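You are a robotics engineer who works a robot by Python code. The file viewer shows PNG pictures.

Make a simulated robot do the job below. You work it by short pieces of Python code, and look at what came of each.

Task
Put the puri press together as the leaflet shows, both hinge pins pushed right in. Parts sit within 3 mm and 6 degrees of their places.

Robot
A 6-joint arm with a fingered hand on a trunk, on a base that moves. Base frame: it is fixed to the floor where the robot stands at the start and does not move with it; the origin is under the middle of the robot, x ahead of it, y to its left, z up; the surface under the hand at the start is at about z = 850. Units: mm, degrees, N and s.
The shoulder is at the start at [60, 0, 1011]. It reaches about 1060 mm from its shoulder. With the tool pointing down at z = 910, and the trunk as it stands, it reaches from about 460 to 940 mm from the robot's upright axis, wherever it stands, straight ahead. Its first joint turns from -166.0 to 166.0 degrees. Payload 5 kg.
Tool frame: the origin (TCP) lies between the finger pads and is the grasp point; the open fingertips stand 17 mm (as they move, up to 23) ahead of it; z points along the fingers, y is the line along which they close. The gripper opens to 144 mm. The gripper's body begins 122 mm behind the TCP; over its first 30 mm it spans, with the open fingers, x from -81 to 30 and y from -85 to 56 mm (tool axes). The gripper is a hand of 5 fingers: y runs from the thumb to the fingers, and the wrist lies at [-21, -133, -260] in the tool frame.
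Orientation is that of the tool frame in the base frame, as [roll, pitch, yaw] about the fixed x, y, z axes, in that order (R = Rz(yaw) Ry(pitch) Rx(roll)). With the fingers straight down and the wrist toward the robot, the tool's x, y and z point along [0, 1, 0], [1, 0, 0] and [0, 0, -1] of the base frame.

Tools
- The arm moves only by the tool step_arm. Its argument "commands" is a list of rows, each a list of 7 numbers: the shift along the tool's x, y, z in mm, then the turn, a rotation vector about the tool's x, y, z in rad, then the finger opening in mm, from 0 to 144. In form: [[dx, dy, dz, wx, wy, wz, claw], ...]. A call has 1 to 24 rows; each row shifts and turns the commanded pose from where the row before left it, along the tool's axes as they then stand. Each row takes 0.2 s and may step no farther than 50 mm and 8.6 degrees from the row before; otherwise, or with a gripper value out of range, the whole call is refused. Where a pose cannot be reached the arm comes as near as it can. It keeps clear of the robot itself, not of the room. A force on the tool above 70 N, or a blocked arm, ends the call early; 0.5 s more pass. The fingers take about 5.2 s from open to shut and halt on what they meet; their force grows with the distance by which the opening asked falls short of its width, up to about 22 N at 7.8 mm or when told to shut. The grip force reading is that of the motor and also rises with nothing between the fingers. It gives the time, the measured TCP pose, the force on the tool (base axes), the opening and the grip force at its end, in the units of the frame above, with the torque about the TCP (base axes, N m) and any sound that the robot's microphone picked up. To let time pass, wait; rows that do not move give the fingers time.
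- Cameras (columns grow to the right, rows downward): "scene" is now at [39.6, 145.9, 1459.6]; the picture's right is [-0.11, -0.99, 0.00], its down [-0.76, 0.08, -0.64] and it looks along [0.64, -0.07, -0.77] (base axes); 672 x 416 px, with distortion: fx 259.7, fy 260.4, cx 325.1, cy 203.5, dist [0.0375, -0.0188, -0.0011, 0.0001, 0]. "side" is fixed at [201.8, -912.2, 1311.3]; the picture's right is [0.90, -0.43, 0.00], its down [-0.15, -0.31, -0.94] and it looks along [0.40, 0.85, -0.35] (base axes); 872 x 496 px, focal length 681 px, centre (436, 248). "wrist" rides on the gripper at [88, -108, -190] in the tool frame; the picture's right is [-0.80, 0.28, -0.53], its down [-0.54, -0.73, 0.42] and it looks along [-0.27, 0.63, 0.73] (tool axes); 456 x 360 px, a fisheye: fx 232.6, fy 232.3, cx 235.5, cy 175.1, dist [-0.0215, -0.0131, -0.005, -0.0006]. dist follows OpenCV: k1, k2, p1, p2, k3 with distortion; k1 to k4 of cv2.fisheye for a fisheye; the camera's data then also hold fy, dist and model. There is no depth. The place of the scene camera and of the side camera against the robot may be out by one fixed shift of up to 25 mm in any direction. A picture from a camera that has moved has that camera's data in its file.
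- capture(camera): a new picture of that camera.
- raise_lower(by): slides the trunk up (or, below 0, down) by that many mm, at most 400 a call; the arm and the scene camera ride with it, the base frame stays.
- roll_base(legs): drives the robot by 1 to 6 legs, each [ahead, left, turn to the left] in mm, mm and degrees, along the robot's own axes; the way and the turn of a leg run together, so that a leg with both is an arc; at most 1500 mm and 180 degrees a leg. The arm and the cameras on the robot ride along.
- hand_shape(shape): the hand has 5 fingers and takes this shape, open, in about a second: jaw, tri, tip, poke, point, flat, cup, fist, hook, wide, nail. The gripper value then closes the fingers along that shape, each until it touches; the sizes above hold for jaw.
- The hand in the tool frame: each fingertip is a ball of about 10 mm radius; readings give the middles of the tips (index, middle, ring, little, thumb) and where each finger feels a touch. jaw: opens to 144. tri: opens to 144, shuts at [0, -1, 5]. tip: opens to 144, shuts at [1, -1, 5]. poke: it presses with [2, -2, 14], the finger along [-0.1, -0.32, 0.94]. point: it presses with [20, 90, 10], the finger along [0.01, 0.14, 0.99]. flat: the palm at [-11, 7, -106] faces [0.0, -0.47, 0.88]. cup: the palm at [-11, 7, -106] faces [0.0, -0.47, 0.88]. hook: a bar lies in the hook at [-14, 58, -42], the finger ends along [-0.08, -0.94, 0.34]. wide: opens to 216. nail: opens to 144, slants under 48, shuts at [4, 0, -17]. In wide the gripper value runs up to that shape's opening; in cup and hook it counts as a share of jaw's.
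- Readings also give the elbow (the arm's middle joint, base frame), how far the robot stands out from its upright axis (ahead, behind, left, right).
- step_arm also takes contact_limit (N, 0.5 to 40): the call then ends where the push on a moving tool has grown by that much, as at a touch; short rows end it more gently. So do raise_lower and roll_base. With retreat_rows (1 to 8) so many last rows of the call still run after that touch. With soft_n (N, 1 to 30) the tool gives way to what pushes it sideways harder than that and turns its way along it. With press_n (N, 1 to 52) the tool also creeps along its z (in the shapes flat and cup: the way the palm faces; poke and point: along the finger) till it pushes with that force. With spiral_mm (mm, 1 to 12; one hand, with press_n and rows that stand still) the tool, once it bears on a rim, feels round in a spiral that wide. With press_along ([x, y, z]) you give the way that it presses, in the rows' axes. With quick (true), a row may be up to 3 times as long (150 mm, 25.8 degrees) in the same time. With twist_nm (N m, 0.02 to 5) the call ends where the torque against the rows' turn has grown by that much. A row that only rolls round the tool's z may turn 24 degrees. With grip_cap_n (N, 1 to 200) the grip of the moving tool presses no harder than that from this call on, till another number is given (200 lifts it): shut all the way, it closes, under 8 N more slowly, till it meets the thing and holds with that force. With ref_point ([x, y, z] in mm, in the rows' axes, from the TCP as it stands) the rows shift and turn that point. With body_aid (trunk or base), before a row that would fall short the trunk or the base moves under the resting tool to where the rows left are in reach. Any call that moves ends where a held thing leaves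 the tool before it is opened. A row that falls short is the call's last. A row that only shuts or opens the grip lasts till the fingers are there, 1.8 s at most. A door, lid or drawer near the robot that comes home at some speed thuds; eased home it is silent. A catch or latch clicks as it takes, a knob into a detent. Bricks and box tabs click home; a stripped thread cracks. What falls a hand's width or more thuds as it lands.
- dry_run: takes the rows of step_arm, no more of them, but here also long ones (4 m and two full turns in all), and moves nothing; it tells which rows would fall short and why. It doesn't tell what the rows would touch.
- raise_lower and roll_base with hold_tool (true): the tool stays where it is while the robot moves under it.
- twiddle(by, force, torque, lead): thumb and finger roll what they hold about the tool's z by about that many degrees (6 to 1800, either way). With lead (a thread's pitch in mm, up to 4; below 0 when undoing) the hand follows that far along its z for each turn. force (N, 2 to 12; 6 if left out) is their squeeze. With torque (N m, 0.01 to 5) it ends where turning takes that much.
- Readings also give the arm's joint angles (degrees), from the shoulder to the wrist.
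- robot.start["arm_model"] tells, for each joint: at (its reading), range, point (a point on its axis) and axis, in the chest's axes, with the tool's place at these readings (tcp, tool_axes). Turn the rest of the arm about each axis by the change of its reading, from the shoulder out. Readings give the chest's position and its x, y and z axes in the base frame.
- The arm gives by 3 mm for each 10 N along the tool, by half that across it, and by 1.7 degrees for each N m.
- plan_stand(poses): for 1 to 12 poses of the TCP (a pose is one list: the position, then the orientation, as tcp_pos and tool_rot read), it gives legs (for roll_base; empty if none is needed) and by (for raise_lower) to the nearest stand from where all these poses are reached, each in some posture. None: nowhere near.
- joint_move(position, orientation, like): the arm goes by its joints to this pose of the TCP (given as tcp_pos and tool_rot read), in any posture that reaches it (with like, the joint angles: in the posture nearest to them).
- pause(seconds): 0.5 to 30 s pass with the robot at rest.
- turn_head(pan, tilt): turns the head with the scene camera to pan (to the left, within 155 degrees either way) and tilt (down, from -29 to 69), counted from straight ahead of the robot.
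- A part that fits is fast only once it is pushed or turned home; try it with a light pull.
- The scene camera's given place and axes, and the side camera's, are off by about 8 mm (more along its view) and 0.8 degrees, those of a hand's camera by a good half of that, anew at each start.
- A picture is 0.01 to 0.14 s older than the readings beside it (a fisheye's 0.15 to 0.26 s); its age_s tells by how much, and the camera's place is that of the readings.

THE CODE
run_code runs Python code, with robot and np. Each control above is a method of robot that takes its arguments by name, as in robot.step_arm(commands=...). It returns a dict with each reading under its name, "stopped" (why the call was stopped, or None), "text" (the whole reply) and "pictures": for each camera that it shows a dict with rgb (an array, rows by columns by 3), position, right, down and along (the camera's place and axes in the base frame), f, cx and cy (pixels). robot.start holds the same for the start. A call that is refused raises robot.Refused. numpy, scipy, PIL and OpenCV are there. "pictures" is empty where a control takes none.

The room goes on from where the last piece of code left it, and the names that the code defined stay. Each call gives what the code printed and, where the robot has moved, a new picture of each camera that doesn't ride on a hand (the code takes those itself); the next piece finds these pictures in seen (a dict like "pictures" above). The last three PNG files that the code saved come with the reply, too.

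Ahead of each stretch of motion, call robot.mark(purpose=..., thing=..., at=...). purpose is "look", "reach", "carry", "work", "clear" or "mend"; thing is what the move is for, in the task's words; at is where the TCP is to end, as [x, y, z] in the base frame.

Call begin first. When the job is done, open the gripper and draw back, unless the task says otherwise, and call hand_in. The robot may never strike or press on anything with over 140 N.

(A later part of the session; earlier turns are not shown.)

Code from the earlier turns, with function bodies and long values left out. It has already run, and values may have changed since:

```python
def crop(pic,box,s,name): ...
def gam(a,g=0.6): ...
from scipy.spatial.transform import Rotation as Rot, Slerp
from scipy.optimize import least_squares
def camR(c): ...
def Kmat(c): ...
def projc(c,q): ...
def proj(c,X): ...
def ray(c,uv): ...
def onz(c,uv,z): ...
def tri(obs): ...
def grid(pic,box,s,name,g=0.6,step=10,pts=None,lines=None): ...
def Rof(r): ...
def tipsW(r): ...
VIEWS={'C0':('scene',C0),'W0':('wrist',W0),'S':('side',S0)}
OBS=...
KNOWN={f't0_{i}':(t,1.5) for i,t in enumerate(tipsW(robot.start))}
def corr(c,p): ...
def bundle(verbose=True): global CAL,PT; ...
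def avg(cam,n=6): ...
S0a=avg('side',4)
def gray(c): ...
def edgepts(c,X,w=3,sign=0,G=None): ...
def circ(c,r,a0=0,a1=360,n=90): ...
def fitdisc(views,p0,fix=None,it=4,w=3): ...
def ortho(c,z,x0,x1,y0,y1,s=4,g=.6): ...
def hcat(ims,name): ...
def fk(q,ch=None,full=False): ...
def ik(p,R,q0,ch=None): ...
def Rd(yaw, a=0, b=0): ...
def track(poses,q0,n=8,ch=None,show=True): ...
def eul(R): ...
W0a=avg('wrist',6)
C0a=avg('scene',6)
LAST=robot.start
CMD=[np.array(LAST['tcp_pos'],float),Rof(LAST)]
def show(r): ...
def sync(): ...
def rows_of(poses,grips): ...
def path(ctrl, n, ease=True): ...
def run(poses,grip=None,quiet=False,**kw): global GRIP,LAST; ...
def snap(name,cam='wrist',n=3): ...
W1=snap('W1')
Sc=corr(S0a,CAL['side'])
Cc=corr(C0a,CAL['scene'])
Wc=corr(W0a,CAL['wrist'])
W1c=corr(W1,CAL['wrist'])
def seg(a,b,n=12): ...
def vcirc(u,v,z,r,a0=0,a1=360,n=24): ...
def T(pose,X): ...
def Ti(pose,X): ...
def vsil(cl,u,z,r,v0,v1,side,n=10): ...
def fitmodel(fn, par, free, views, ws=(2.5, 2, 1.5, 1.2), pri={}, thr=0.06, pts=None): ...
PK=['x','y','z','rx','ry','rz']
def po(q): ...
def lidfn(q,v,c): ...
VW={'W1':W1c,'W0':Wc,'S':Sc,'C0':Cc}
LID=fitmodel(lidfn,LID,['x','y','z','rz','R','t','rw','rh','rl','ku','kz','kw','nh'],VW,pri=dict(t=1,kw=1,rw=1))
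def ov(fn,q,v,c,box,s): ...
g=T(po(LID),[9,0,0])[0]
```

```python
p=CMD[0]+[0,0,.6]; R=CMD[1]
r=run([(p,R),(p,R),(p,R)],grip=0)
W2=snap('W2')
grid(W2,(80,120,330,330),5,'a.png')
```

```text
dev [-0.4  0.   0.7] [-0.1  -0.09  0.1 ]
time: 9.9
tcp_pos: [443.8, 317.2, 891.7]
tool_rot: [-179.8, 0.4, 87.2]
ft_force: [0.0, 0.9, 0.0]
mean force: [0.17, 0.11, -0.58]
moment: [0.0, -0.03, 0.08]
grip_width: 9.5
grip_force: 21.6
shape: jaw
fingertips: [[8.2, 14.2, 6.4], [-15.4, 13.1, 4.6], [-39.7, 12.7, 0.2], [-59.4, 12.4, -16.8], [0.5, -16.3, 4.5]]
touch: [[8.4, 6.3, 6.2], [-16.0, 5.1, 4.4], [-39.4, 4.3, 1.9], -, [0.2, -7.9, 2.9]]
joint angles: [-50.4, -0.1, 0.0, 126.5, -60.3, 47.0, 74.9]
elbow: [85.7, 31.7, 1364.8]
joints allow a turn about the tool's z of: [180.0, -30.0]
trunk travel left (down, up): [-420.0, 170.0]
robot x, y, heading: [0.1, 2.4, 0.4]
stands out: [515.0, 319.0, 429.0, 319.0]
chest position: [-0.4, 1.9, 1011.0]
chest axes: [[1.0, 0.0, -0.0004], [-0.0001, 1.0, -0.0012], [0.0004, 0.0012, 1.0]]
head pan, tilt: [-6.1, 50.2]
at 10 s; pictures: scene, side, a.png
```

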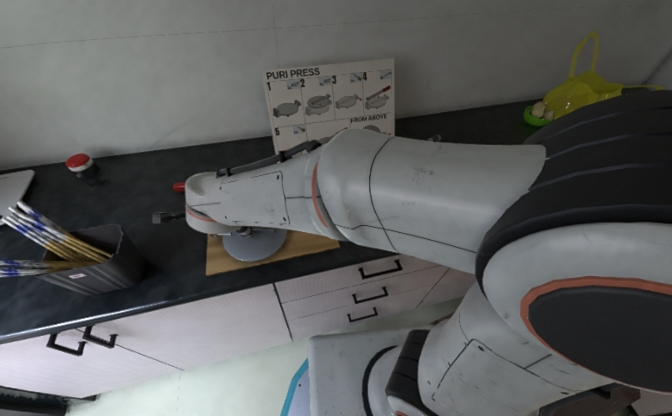

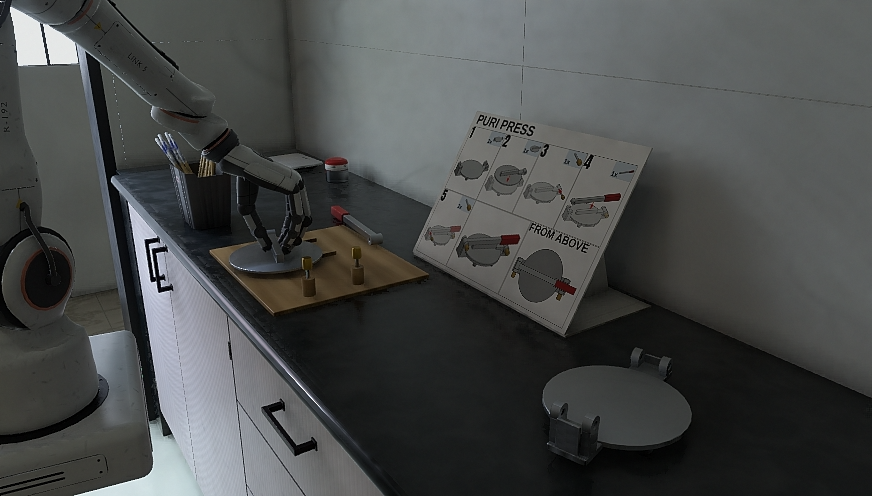

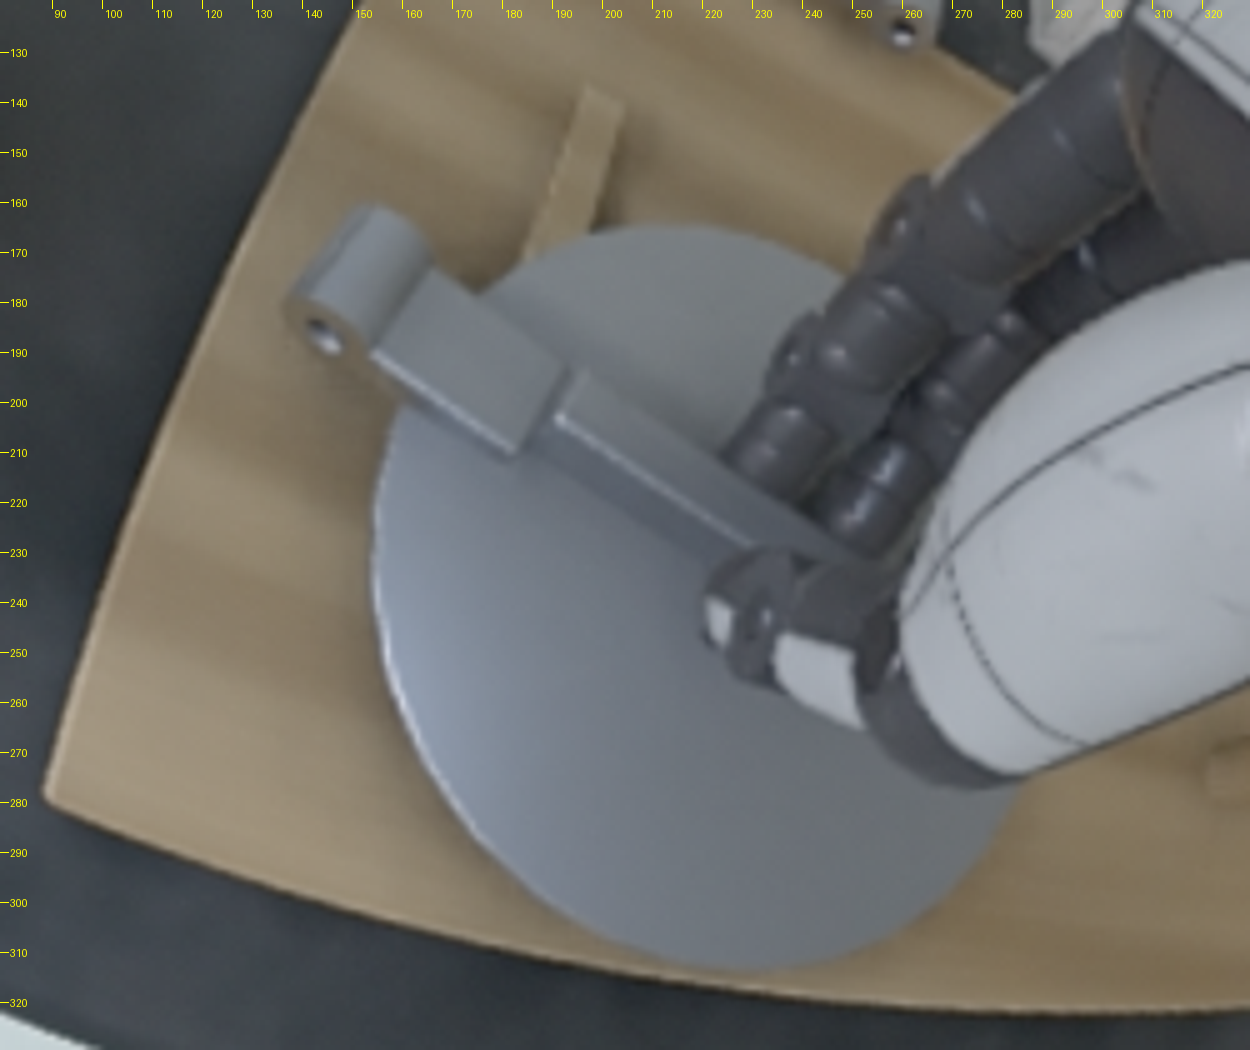

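```python
bc=(PT['ll']+PT['lr']+PT['tl']+PT['tr'])/4; uu=(PT['ll']+PT['lr']-PT['tl']-PT['tr']); yawB=np.degrees(np.arctan2(uu[1],uu[0])); print(bc,yawB)
U=np.array([np.cos(np.radians(yawB)),np.sin(np.radians(yawB)),0]); V=np.array([-U[1],U[0],0])
robot.mark(purpose='carry',thing='lid (upper plate) onto the base of the puri press',at=[*(bc+9*U)[:2],897])
r=run(path([(CMD[0]+[0,0,30],CMD[1])],4))
if not r['stopped'] and r['grip_width']>7 and r['ft_force'][2]<-1:
    e=bc-24*U; e[2]=958
    r=run(path([([450,305,985],Rd(85)),([540,20,995],Rd(56)),([e[0]-8,e[1]+25,980],Rd(28)),(e,Rd(yawB))],22))
W3=snap('W3'); S3=snap('S3','side'); C3=snap('C3','scene')
grid(W3,(0,0,456,360),3,'a.png',step=20,pts=proj(corr(W3,CAL['wrist']),np.r_[tipsW(r),[PT[k] for k in ('ll','lr','tl','tr','BR')]]))
grid(S3,(500,200,740,480),4,'b.png',pts=proj(Sc,tipsW(r)))
```

```text
[ 686.   -353.91  892.99] 25.190098033962652
dev [-0.4 -0.9  0.3] [0. 0. 0.]
time: 11.2
tcp_pos: [443.8, 316.3, 921.3]
tool_rot: [-179.7, 0.3, 87.1]
ft_force: [-0.5, 0.1, -5.1]
moment: [0.0, 0.0, 0.0]
grip_width: 9.4
grip_force: 22.2
shape: jaw
fingertips: [[8.2, 14.2, 6.4], [-15.4, 13.1, 4.6], [-39.7, 12.7, 0.2], [-59.4, 12.4, -16.8], [1.1, -16.7, 2.7]]
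touch: [[7.9, 7.1, 6.3], [-15.6, 4.9, 4.5], [-38.4, 4.1, 1.5], -, [0.1, -8.6, 4.2]]
joint angles: [-50.4, -2.8, 0.0, 124.5, -57.7, 50.9, 68.8]
elbow: [72.0, 18.8, 1366.3]
joints allow a turn about the tool's z of: [180.0, -30.0]
trunk travel left (down, up): [-420.0, 170.0]
robot x, y, heading: [0.1, 2.4, 0.4]
stands out: [515.0, 319.0, 429.0, 319.0]
chest position: [-0.3, 2.0, 1011.0]
chest axes: [[1.0, 0.0, -0.0005], [0.0, 1.0, -0.0013], [0.0005, 0.0013, 1.0]]
head pan, tilt: [-6.1, 50.2]
dev [ 0.42 -0.78 -0.4 ] [ 0.3  -0.41  0.21]
time: 16.6
tcp_pos: [664.7, -364.9, 957.6]
tool_rot: [-179.9, -0.5, 25.4]
ft_force: [-0.5, -0.2, -4.3]
moment: [-0.04, 0.01, 0.02]
grip_width: 8.8
grip_force: 21.5
shape: jaw
fingertips: [[9.4, 14.0, 6.0], [-15.4, 13.1, 4.6], [-39.4, 10.6, 0.5], [-59.4, 12.4, -16.8], [0.8, -15.7, 3.9]]
touch: [[8.8, 7.2, 6.6], [-16.5, 5.5, 4.4], [-39.3, 3.9, 2.0], -, [0.3, -7.7, 4.1]]
joint angles: [25.9, 24.5, 0.0, 84.6, -45.5, 52.3, 42.7]
elbow: [224.5, -79.8, 1317.8]
joints allow a turn about the tool's z of: [70.0, -120.0]
trunk travel left (down, up): [-420.0, 170.0]
robot x, y, heading: [0.1, 2.4, 0.4]
stands out: [717.0, 319.0, 319.0, 445.0]
chest position: [0.8, -1.0, 1010.2]
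chest axes: [[1.0, 0.0, -0.0014], [0.0, 1.0, 0.0005], [0.0014, -0.0005, 1.0]]
head pan, tilt: [-6.1, 50.2]
at 17 s; pictures: scene, side, a.png, b.png
```

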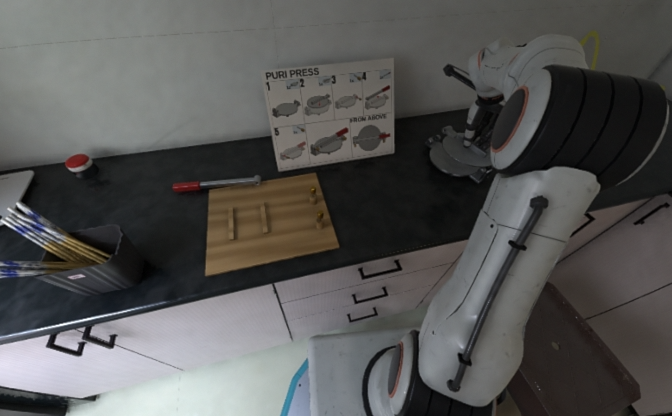

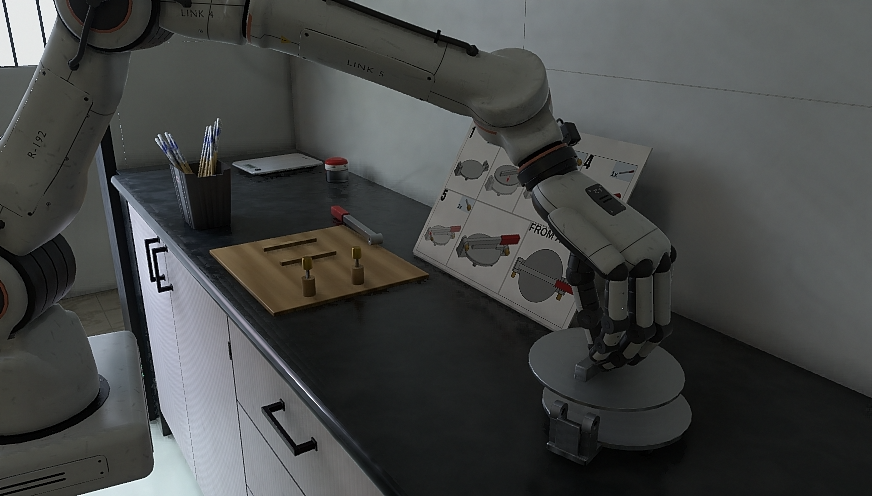

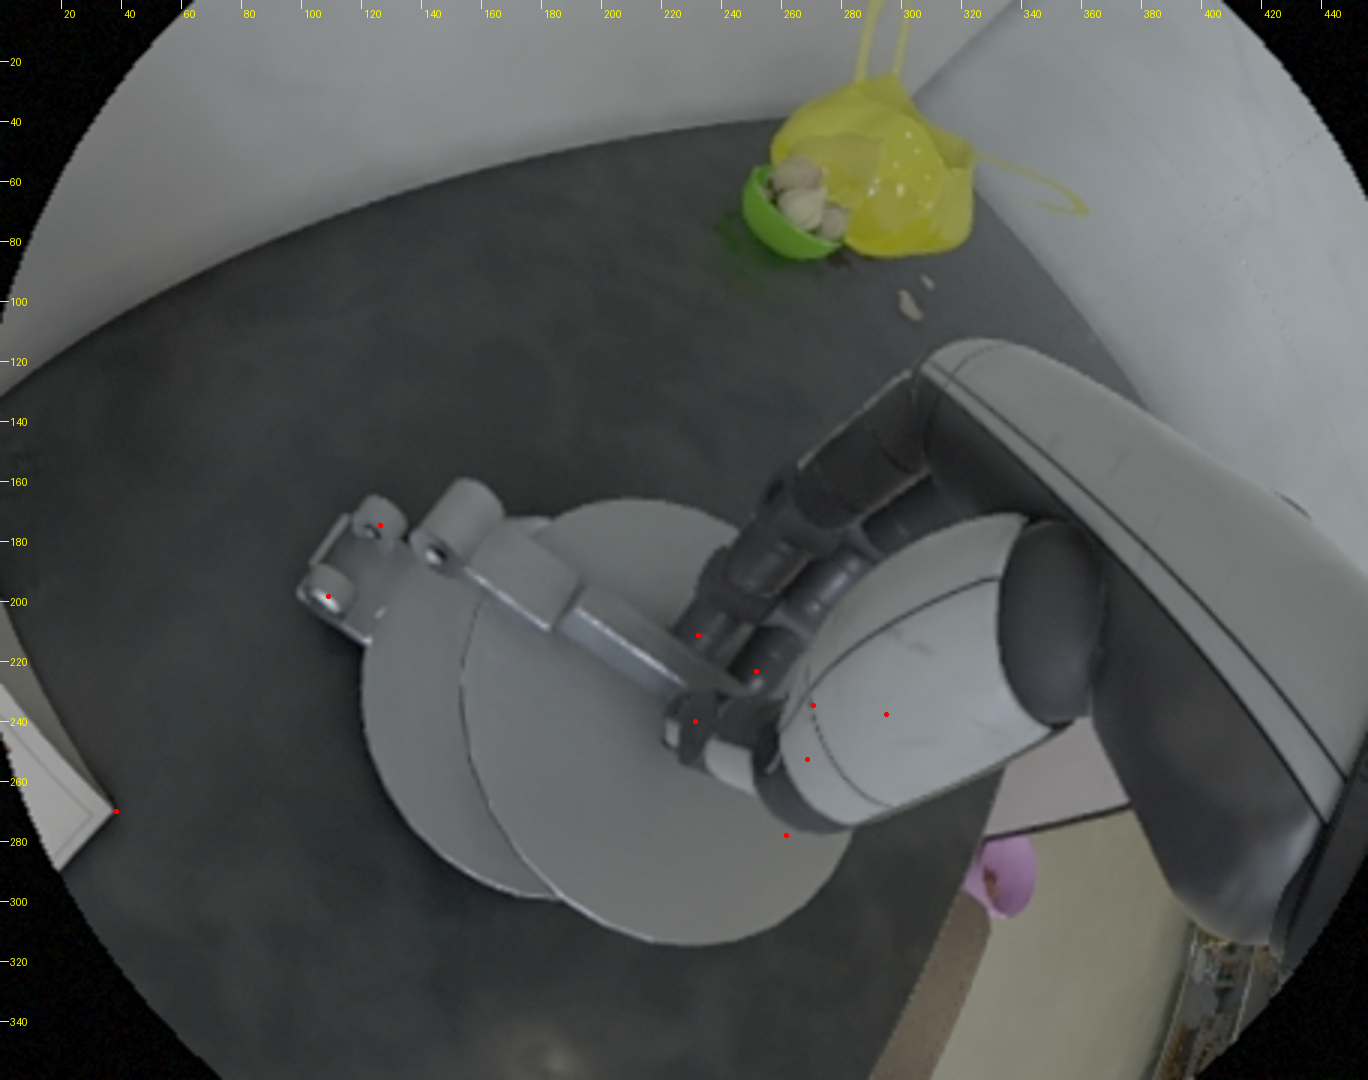

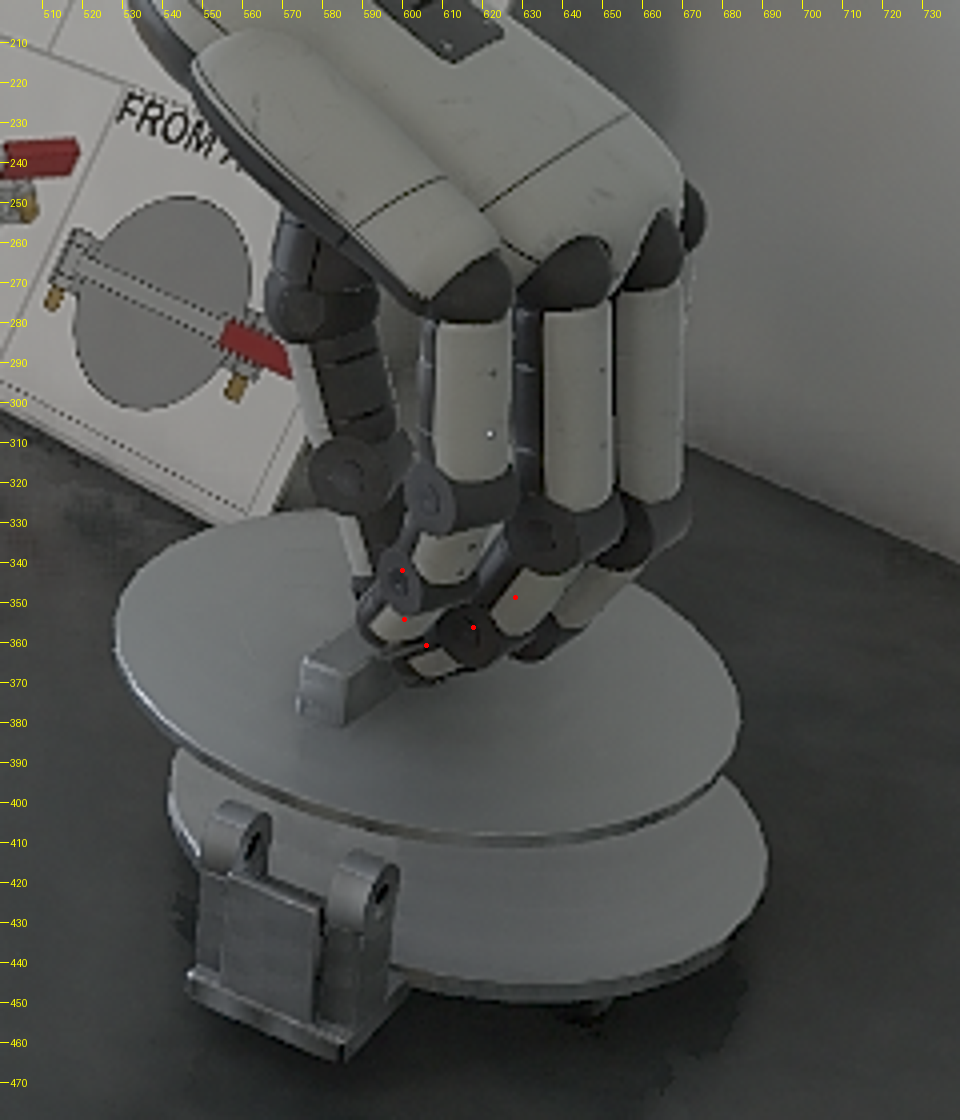

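```python
VIEWS['W3']=('wrist',W3); OBS['W3']=dict(BR=(37.2,270.2),ll=(108.8,196.4),lr=(125.8,172.8))
VIEWS['W2']=('wrist',W2); OBS['W2']=dict(NL=(87.6,279))
bundle(False); print(CAL)
def recam():
    global Sc,Cc,Wc,W1c,W3c,S3c
    Sc=corr(S0a,CAL['side']); Cc=corr(C0a,CAL['scene']); Wc=corr(W0a,CAL['wrist']); W1c=corr(W1,CAL['wrist']); W3c=corr(W3,CAL['wrist']); S3c=corr(S3,CAL['side'])
recam()
def basefn(q,v,c):
    P_=po(q); cl=Ti(P_,c['position'])[0]; L=[]
    rim=lambda a,b,z=0:circ([0,0,z],q['R'],a,b,int(abs(b-a)/4)+2)
    hu,hz,tu,tz,er,vi,vo=[q[k] for k in('hu','hz','tu','tz','er','vi','vo')]
    if v=='S': L=[rim(-150,-22),rim(22,95),vsil(cl,hu,hz,er,vi+1,vo-1,-1,6),vsil(cl,hu,hz,er,-vo+1,-vi-1,-1,6),vcirc(hu,vo,hz,er,80,170,10),vcirc(hu,-vi,hz,er,100,190,10),vcirc(hu,vi,hz,er,70,120,6),vcirc(hu,-vo,hz,er,70,170,10),
        vcirc(-tu,vi,tz,er,-10,130,14),vcirc(-tu,-vo,tz,er,-10,130,14)]
    if v=='C0': L=[rim(-135,-25),rim(22,35)]
    if v=='W3': L=[rim(22,92,-q['t']),vcirc(hu,-vo,hz,er,30,130,12),vsil(cl,hu,hz,er,-vo+1,-vi-1,-1,6),vcirc(hu,vi,hz,er,40,130,12)]
    if v=='all': L=[rim(0,360)]+[vcirc(u,s*w,z,er) for u,z in((hu,hz),(-tu,tz)) for s in(1,-1) for w in(vi,vo)]+[vcirc(u,s*w,z,3.2) for u,z in((hu,hz),(-tu,tz)) for s in(1,-1) for w in(vi,vo)]
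    return [T(P_,X) for X in L]
BASE=dict(x=686.5,y=-354,z=871,rx=0,ry=0,rz=25.2,R=84.5,t=2,hu=102.7,hz=10.5,tu=102.7,tz=34,er=9,vi=13.5,vo=24)
BASE=fitmodel(basefn,BASE,['x','y','z','rz','R','t','hu','hz','tu','tz','er','vi','vo'],{'S':Sc,'C0':Cc,'W3':W3c},pri=dict(t=1,tu=.5,er=.5))
ov(basefn,BASE,'all',Sc,(530,335,700,470),8).save('a.png'); ov(basefn,BASE,'W3',W3c,(90,150,210,250),11).save('b.png'); grid(W3,(90,150,210,250),11,'c.png')
```

```text
{'scene': array([-20.61,  -2.74,  -1.24,  -0.52,   0.32,  -0.81]), 'side': array([-15.29,  -9.24,  21.34,   0.25,   0.23,  -0.26]), 'wrist': array([-3.66, -0.18,  5.1 ,  0.26, -0.49, -0.35])}
{'x': 686.91, 'y': -354.7, 'z': 872.37, 'rz': 25.23, 'R': 84.47, 't': 1.82, 'hu': 103.57, 'hz': 10.62, 'tu': 102.89, 'tz': 33.09, 'er': 9.52, 'vi': 13.28, 'vo': 23.65} med res 0.13 n 214
at 17 s; pictures: a.png, b.png, c.png
```

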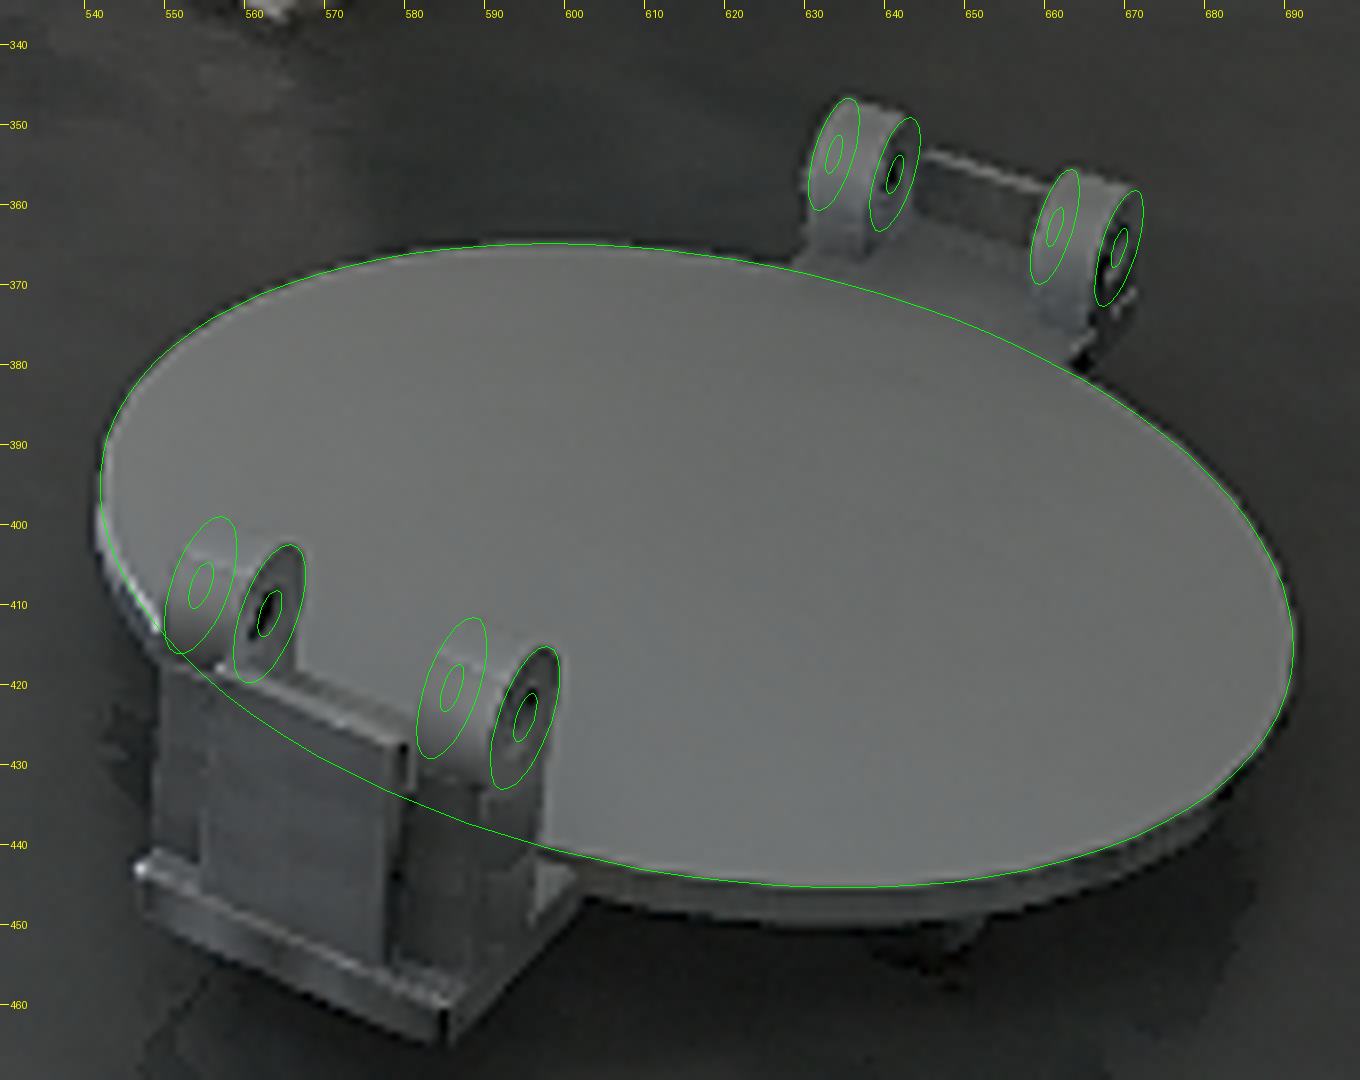

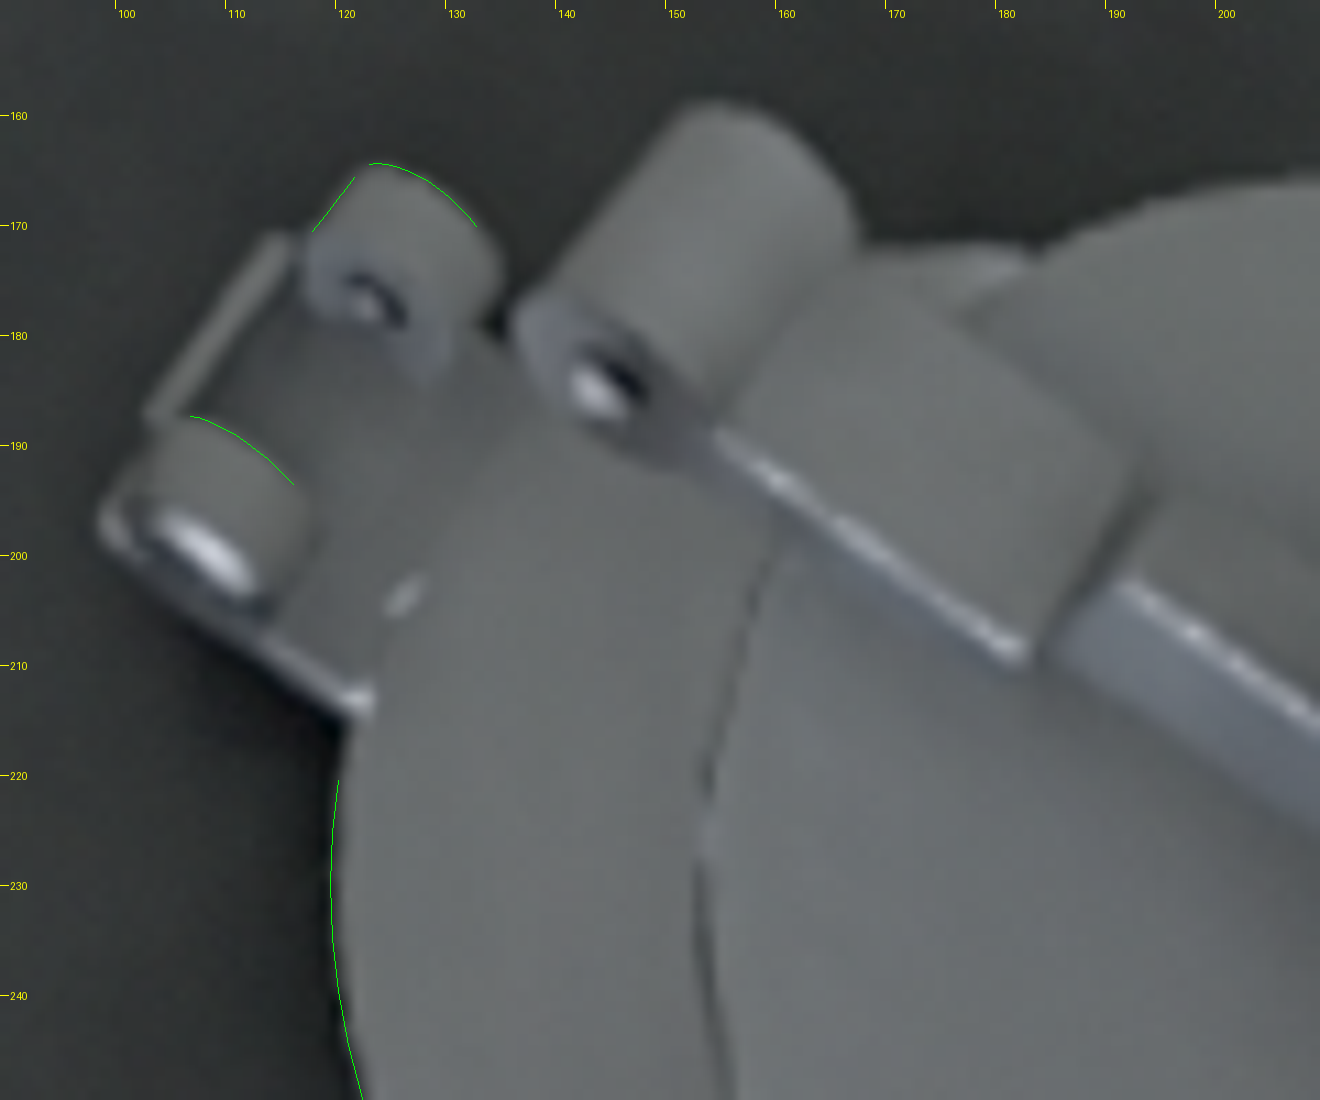

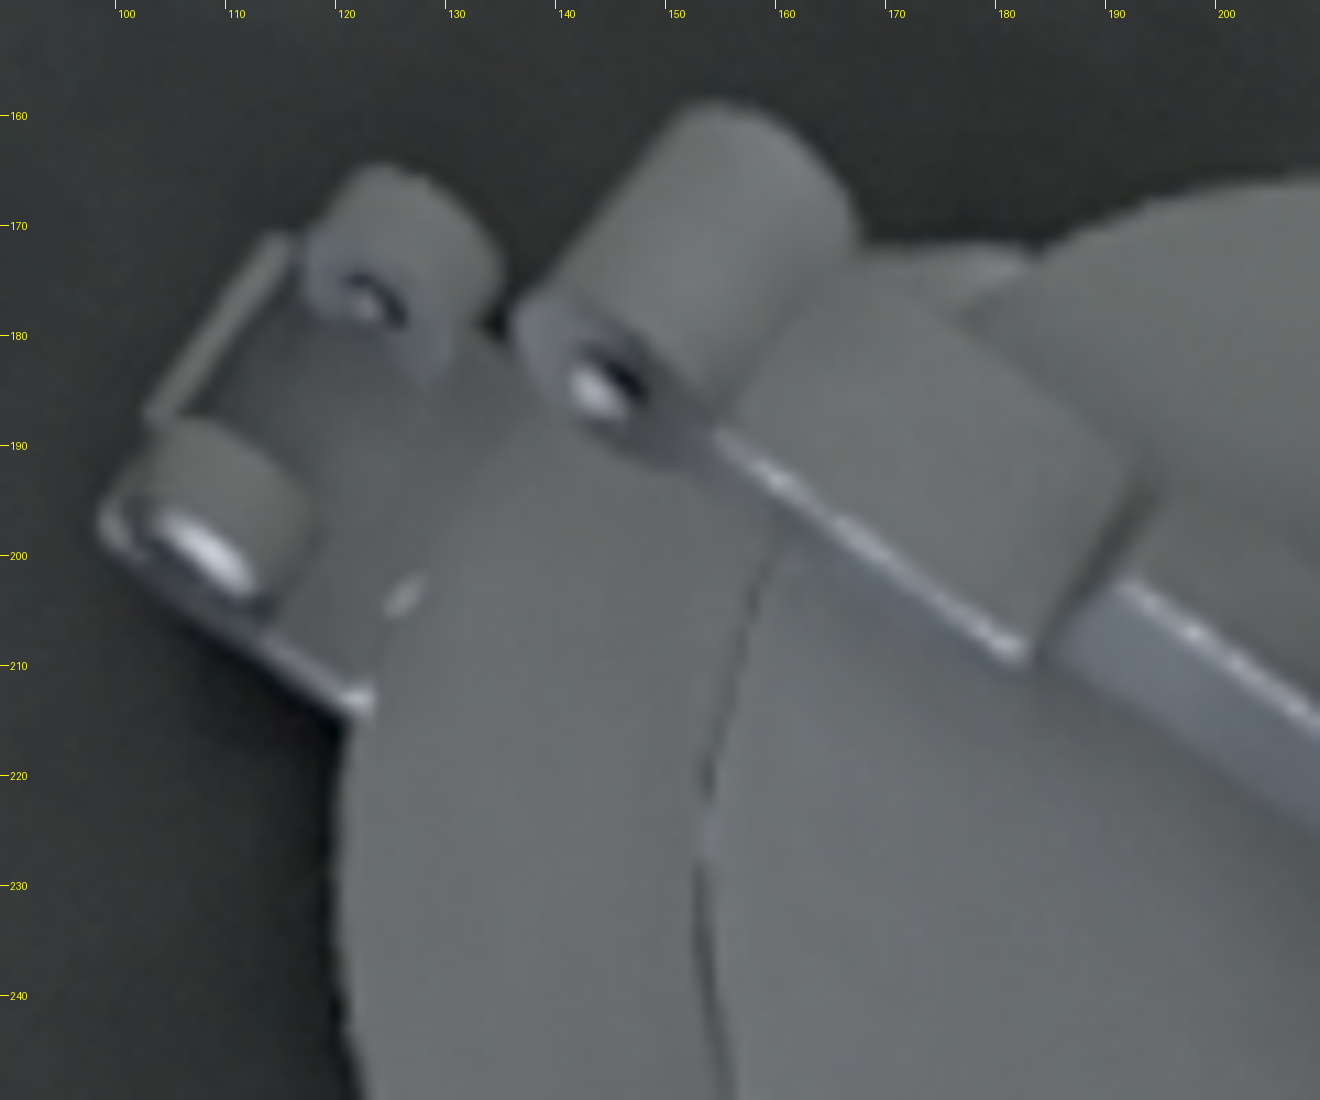

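```python
def lidfn2(q,v,c):
    P_=po(q); cl=Ti(P_,c['position'])[0]; L=[]
    rim=lambda a,b,z=0:circ([0,0,z],q['R'],a,b,int(abs(b-a)/4)+2)
    kn=[vsil(cl,q['ku'],q['kz'],q['kr'],-10,10,-1,16),vcirc(q['ku'],-q['kw'],q['kz'],q['kr'],20,140,16)]
    if v=='W': L=[rim(-65,-20),rim(92,158,-q['t'])]+kn
    if v=='Wk': L=[rim(-65,-20)]+kn
    if v=='S': L=[rim(-95,-45),rim(25,100),rim(150,255,-q['t2']),seg([-q['rl'],-q['rw'],7],[-q['rl'],-q['rw'],q['rh']-2],6)]
    if v=='all': L=[rim(0,360),rim(0,360,-q['t2'])]+[vcirc(q['ku'],s*q['kw'],q['kz'],r) for s in(1,-1) for r in(q['kr'],3.2)]+[np.array([[-1,-1,1],[1,-1,1],[1,1,1],[-1,1,1],[-1,-1,1]])*[q['rl'],q['rw'],q['rh']]]
    return [T(P_,X) for X in L]
def setpose(q,p,R):
    q=dict(q); q.update(zip(PK,[*p,*eul(R)])); return q
def Rq(q): return Rot.from_euler('xyz',po(q)[3:],degrees=True).as_matrix()
def carry(q,r0,r1):
    D=Rof(r1)@Rof(r0).T; return setpose(q,np.array(r1['tcp_pos'])+D@(po(q)[:3]-r0['tcp_pos']),D@Rq(q))
LID['t2']=3.5; LID['kr']=9.5
L3=carry(LID,W2['r'],W3['r']); L3['rz']-=2.5; print(po(L3))
L3=fitmodel(lidfn2,L3,PK+['R','t','t2','ku'],{'W':W3c,'S':S3c},ws=(4,3,2,1.5,1.2),pri=dict(t=.7,t2=1,ku=1),pts=lambda q:3*(proj(W3c,T(po(q),[q['ku'],q['kw'],q['kz']]))[0]-[144.9,184.3]))
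ov(lidfn2,L3,'all',S3c,(520,320,700,420),8).save('a.png'); ov(lidfn2,L3,'all',W3c,(125,150,295,320),7).save('b.png')
print(Ti(po(BASE),T(po(L3),[[0,0,0],[L3['ku'],0,L3['kz']]])))
```

```text
[ 657.11 -368.84  935.96   -0.1    -0.9    23.03]
{'x': 657.27, 'y': -365.43, 'z': 936.57, 'rx': 1.87, 'ry': -0.12, 'rz': 21.7, 'R': 83.66, 't': 1.99, 't2': 2.93, 'ku': 103.63} med res 0.19 n 134
[[-31.38   2.93  64.2 ]
 [ 72.03  -3.68  71.27]]
at 17 s; pictures: a.png, b.png
```

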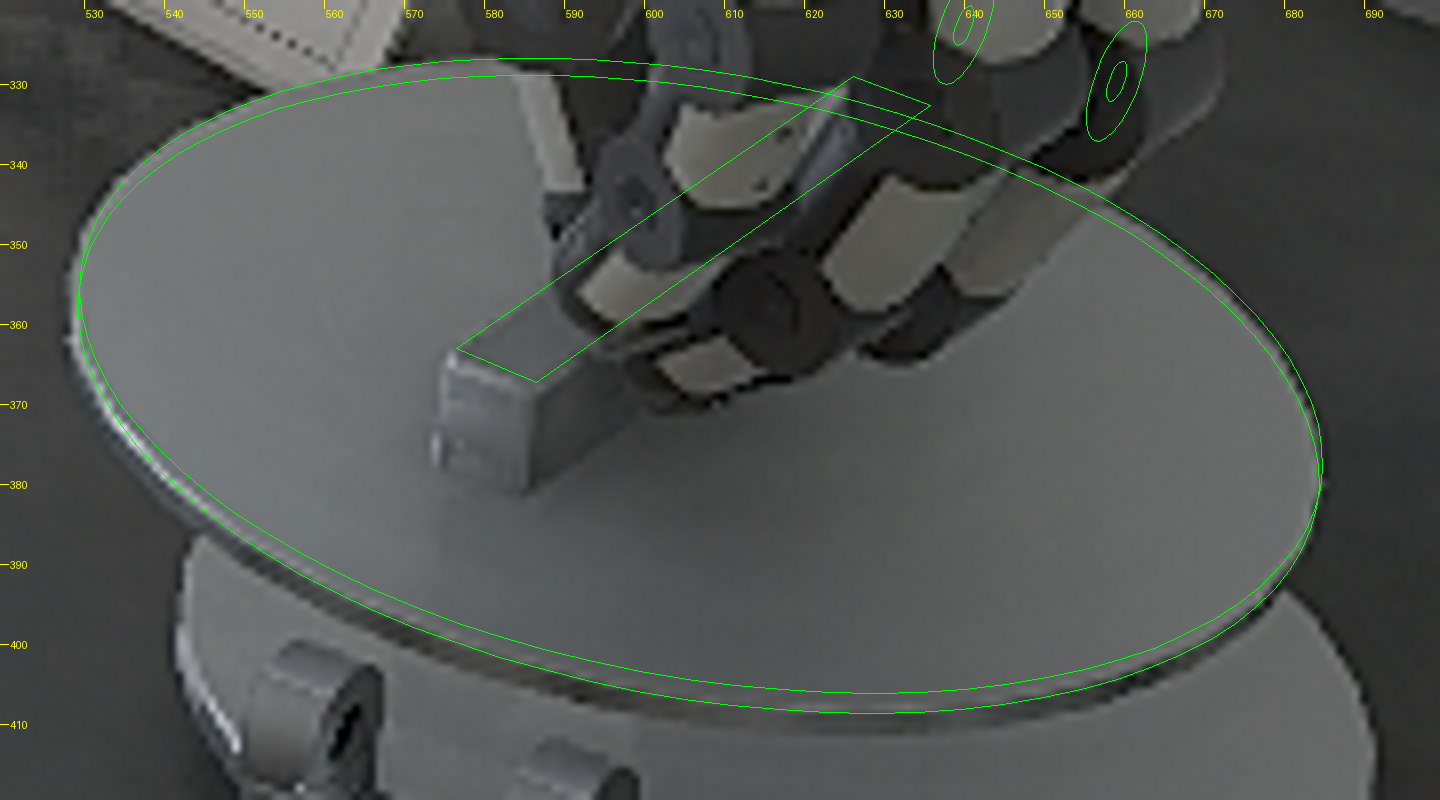

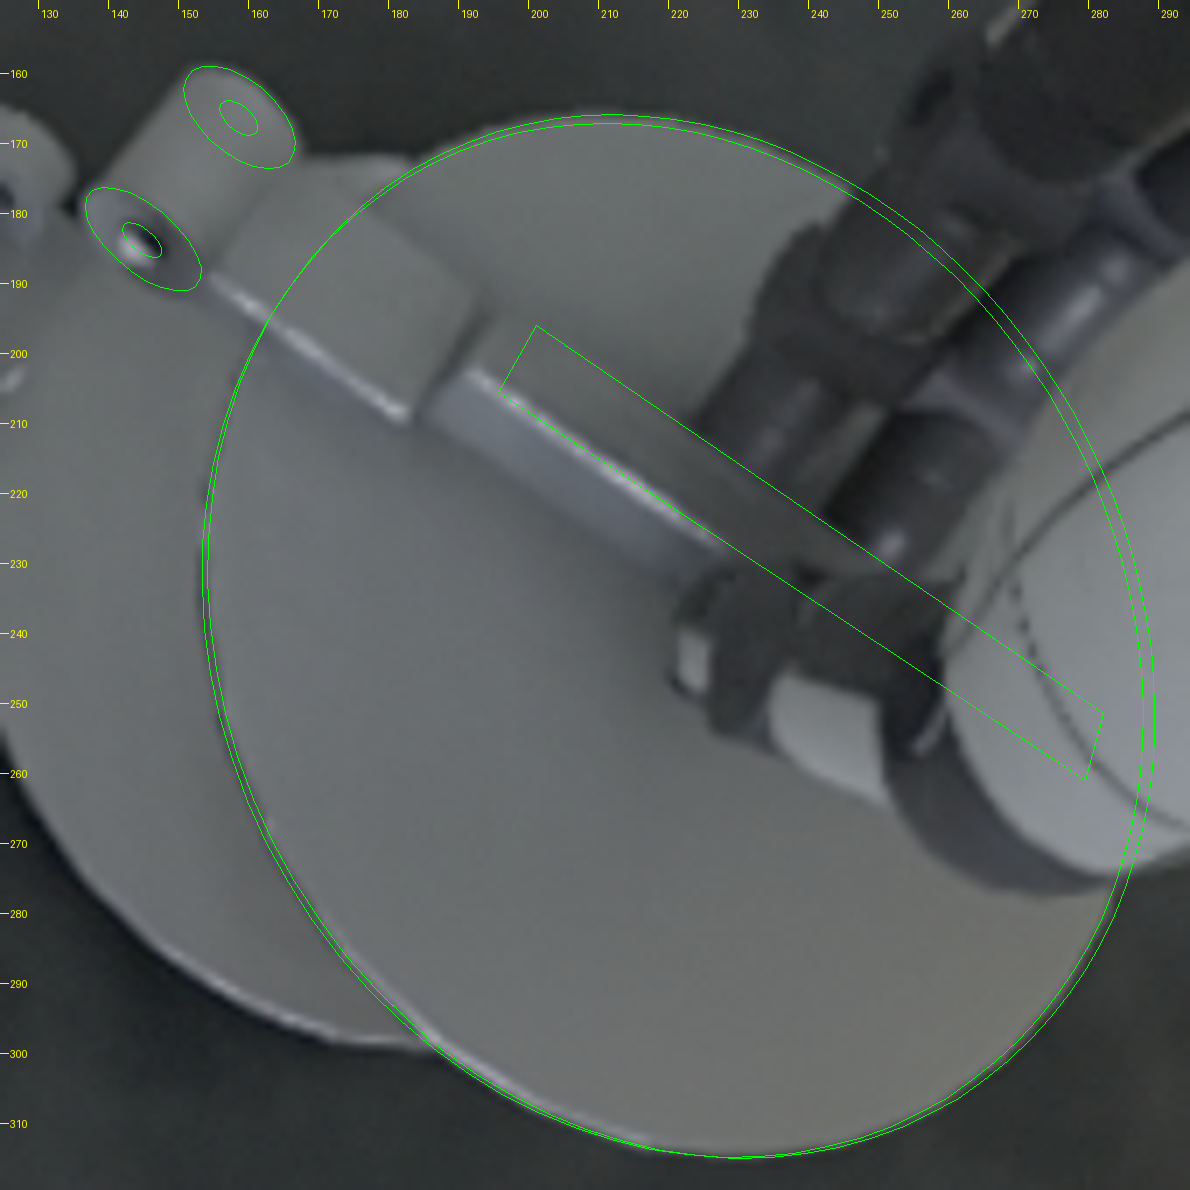

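```python
_l2=lidfn2
def lidfn3(q,v,c):
    if v!='S': return _l2(q,v,c)
    rim=lambda a,b,z=0,dr=0:circ([0,0,z],q['R']+dr,a,b,int(abs(b-a)/4)+2)
    L=[rim(-95,-45),rim(45,100),rim(195,255,-.7,.3),rim(200,250,-q['t2']),seg([-q['rl'],-q['rw'],7],[-q['rl'],-q['rw'],q['rh']-2],6)]
    return [T(po(q),X) for X in L]
L3.update(R=84.4,t2=3.6,z=L3['z']-.8,x=L3['x']-.6)
L3=fitmodel(lidfn3,L3,PK+['R','t','t2','ku'],{'W':W3c,'S':S3c},ws=(1.5,1.5,1.2,1.2),pri=dict(t=.7,t2=.5,ku=1),pts=lambda q:3*(proj(W3c,T(po(q),[q['ku'],q['kw'],q['kz']]))[0]-[144.9,184.3]))
ov(lidfn3,L3,'all',S3c,(520,320,700,420),8).save('a.png'); ov(lidfn3,L3,'all',W3c,(125,150,295,320),7).save('b.png')
print(Ti(po(BASE),T(po(L3),[[0,0,0],[L3['ku'],0,L3['kz']]])))
def inhand(q,r): return Rof(r).T@(po(q)[:3]-r['tcp_pos']),Rof(r).T@Rq(q)
print(inhand(L3,W3['r']))
```

```text
{'x': 657.06, 'y': -365.6, 'z': 935.91, 'rx': 2.27, 'ry': -0.73, 'rz': 21.91, 'R': 83.77, 't': 1.76, 't2': 4.33, 'ku': 103.92} med res 0.19 n 133
[[-31.64   2.87  63.54]
 [ 72.    -3.42  71.71]]
(array([-7.39, -2.61, 21.63]), array([[ 1.  ,  0.06, -0.01],
       [ 0.06, -1.  ,  0.04],
       [-0.  , -0.04, -1.  ]]))
at 17 s; pictures: a.png, b.png
```

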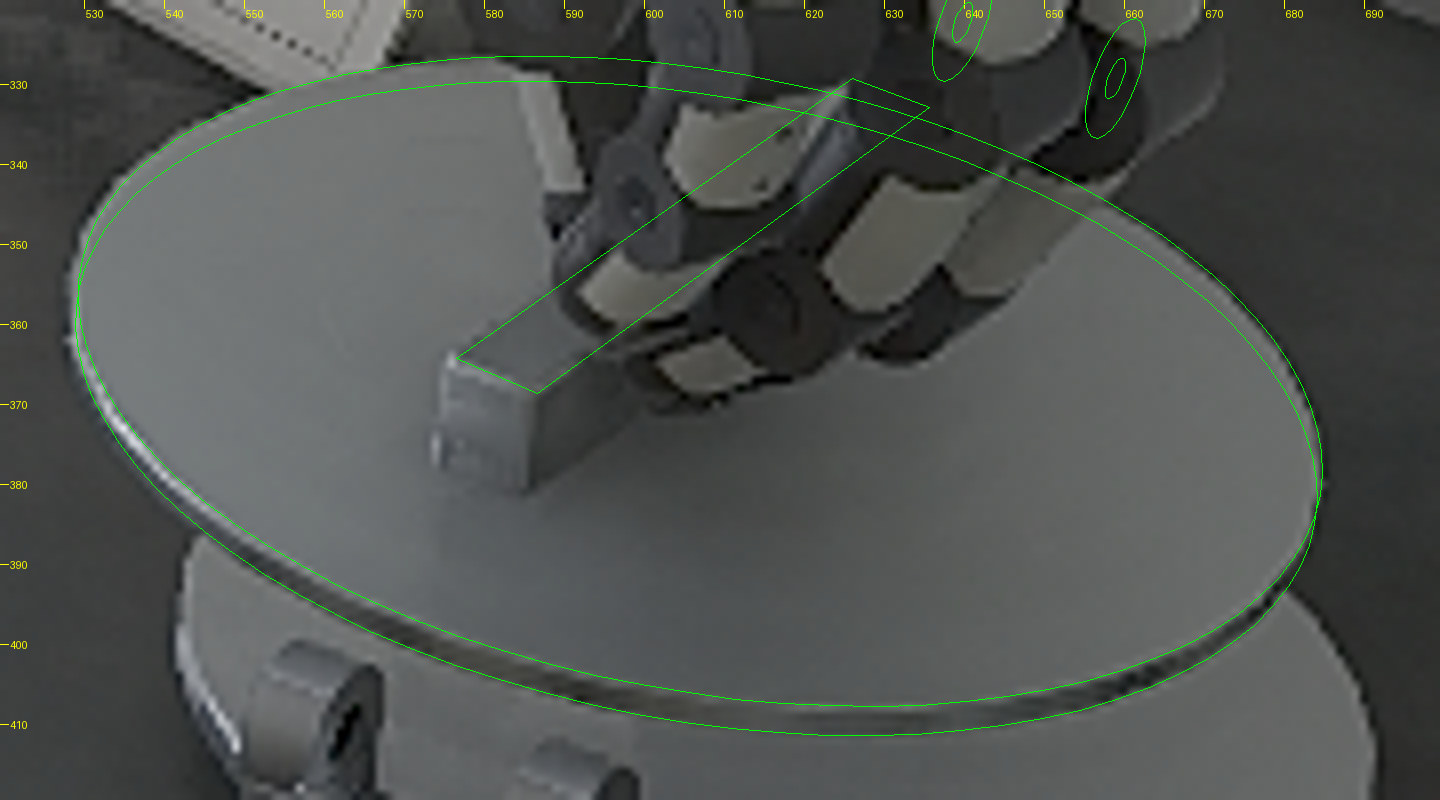

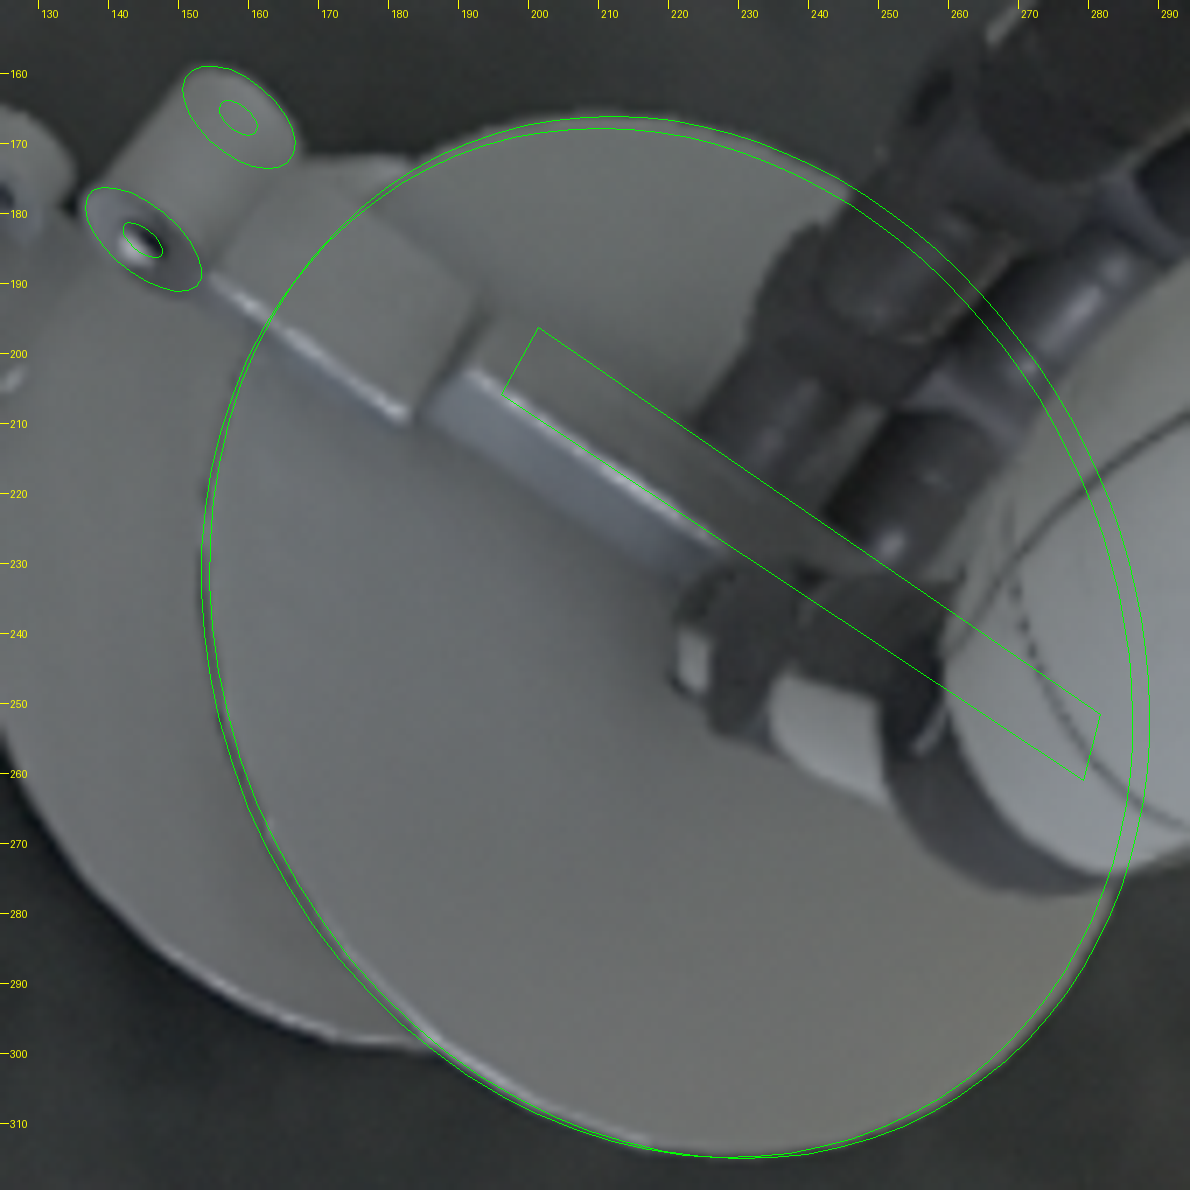

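```python
def tcp_for(q,r,p,R):
    ph,Rh=inhand(q,r); Rt=R@Rh.T; return np.array(p)-Rt@ph,Rt
L3u=dict(L3,rx=1.9,ry=-.5)
pt,Rt=tcp_for(L3u,W3['r'],T(po(BASE),[-.5,0,3.7+20])[0],Rq(BASE)); print(pt,eul(Rt))
r=run(path([(pt+[0,0,32],Rt),(pt,Rt)],7))
W4=snap('W4'); S4=snap('S4','side'); W4c=corr(W4,CAL['wrist']); S4c=corr(S4,CAL['side'])
L4=carry(L3,W3['r'],r)
def ov2(c,box,s,name,items): grid(c,box,s,name,lines=[proj(c,X) for fn,q,v in items for X in fn(q,v,c)])
ov2(W4c,(110,150,200,230),14,'a.png',[(lidfn3,L4,'all'),(basefn,BASE,'all')]); grid(W4,(110,150,200,230),14,'b.png')
ov2(S4c,(525,320,705,470),7,'c.png',[(lidfn3,L4,'all'),(basefn,BASE,'all')])
```

```text
[ 693.9  -353.05  917.76] [np.float64(178.2339073240656), np.float64(0.11455615532145208), np.float64(28.7178172711916)]
dev [-0.8  -0.45 -2.06] [ 0.48 -0.32 -0.22]
time: 18.3
tcp_pos: [693.1, -353.5, 915.7]
tool_rot: [178.5, -0.4, 28.5]
ft_force: [-0.6, 0.3, -5.5]
moment: [0.03, 0.0, -0.02]
grip_width: 8.8
grip_force: 21.9
shape: jaw
fingertips: [[9.4, 14.0, 6.0], [-15.4, 13.1, 4.6], [-39.4, 10.6, 0.5], [-59.4, 12.4, -16.8], [0.8, -15.7, 3.9]]
touch: [[9.0, 6.7, 5.9], [-16.4, 4.9, 5.6], [-39.2, 4.9, 1.3], -, [0.1, -8.3, 4.1]]
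joint angles: [24.0, 28.5, 0.0, 85.2, -47.9, 46.0, 48.5]
elbow: [243.2, -87.4, 1304.3]
joints allow a turn about the tool's z of: [70.0, -20.0]
trunk travel left (down, up): [-420.0, 170.0]
robot x, y, heading: [0.1, 2.4, 0.4]
stands out: [745.0, 319.0, 319.0, 434.0]
chest position: [1.0, -1.1, 1010.2]
chest axes: [[1.0, 0.0, -0.0016], [0.0, 1.0, 0.0006], [0.0016, -0.0006, 1.0]]
head pan, tilt: [-6.1, 50.2]
at 18 s; pictures: scene, side, a.png, b.png, c.png
```

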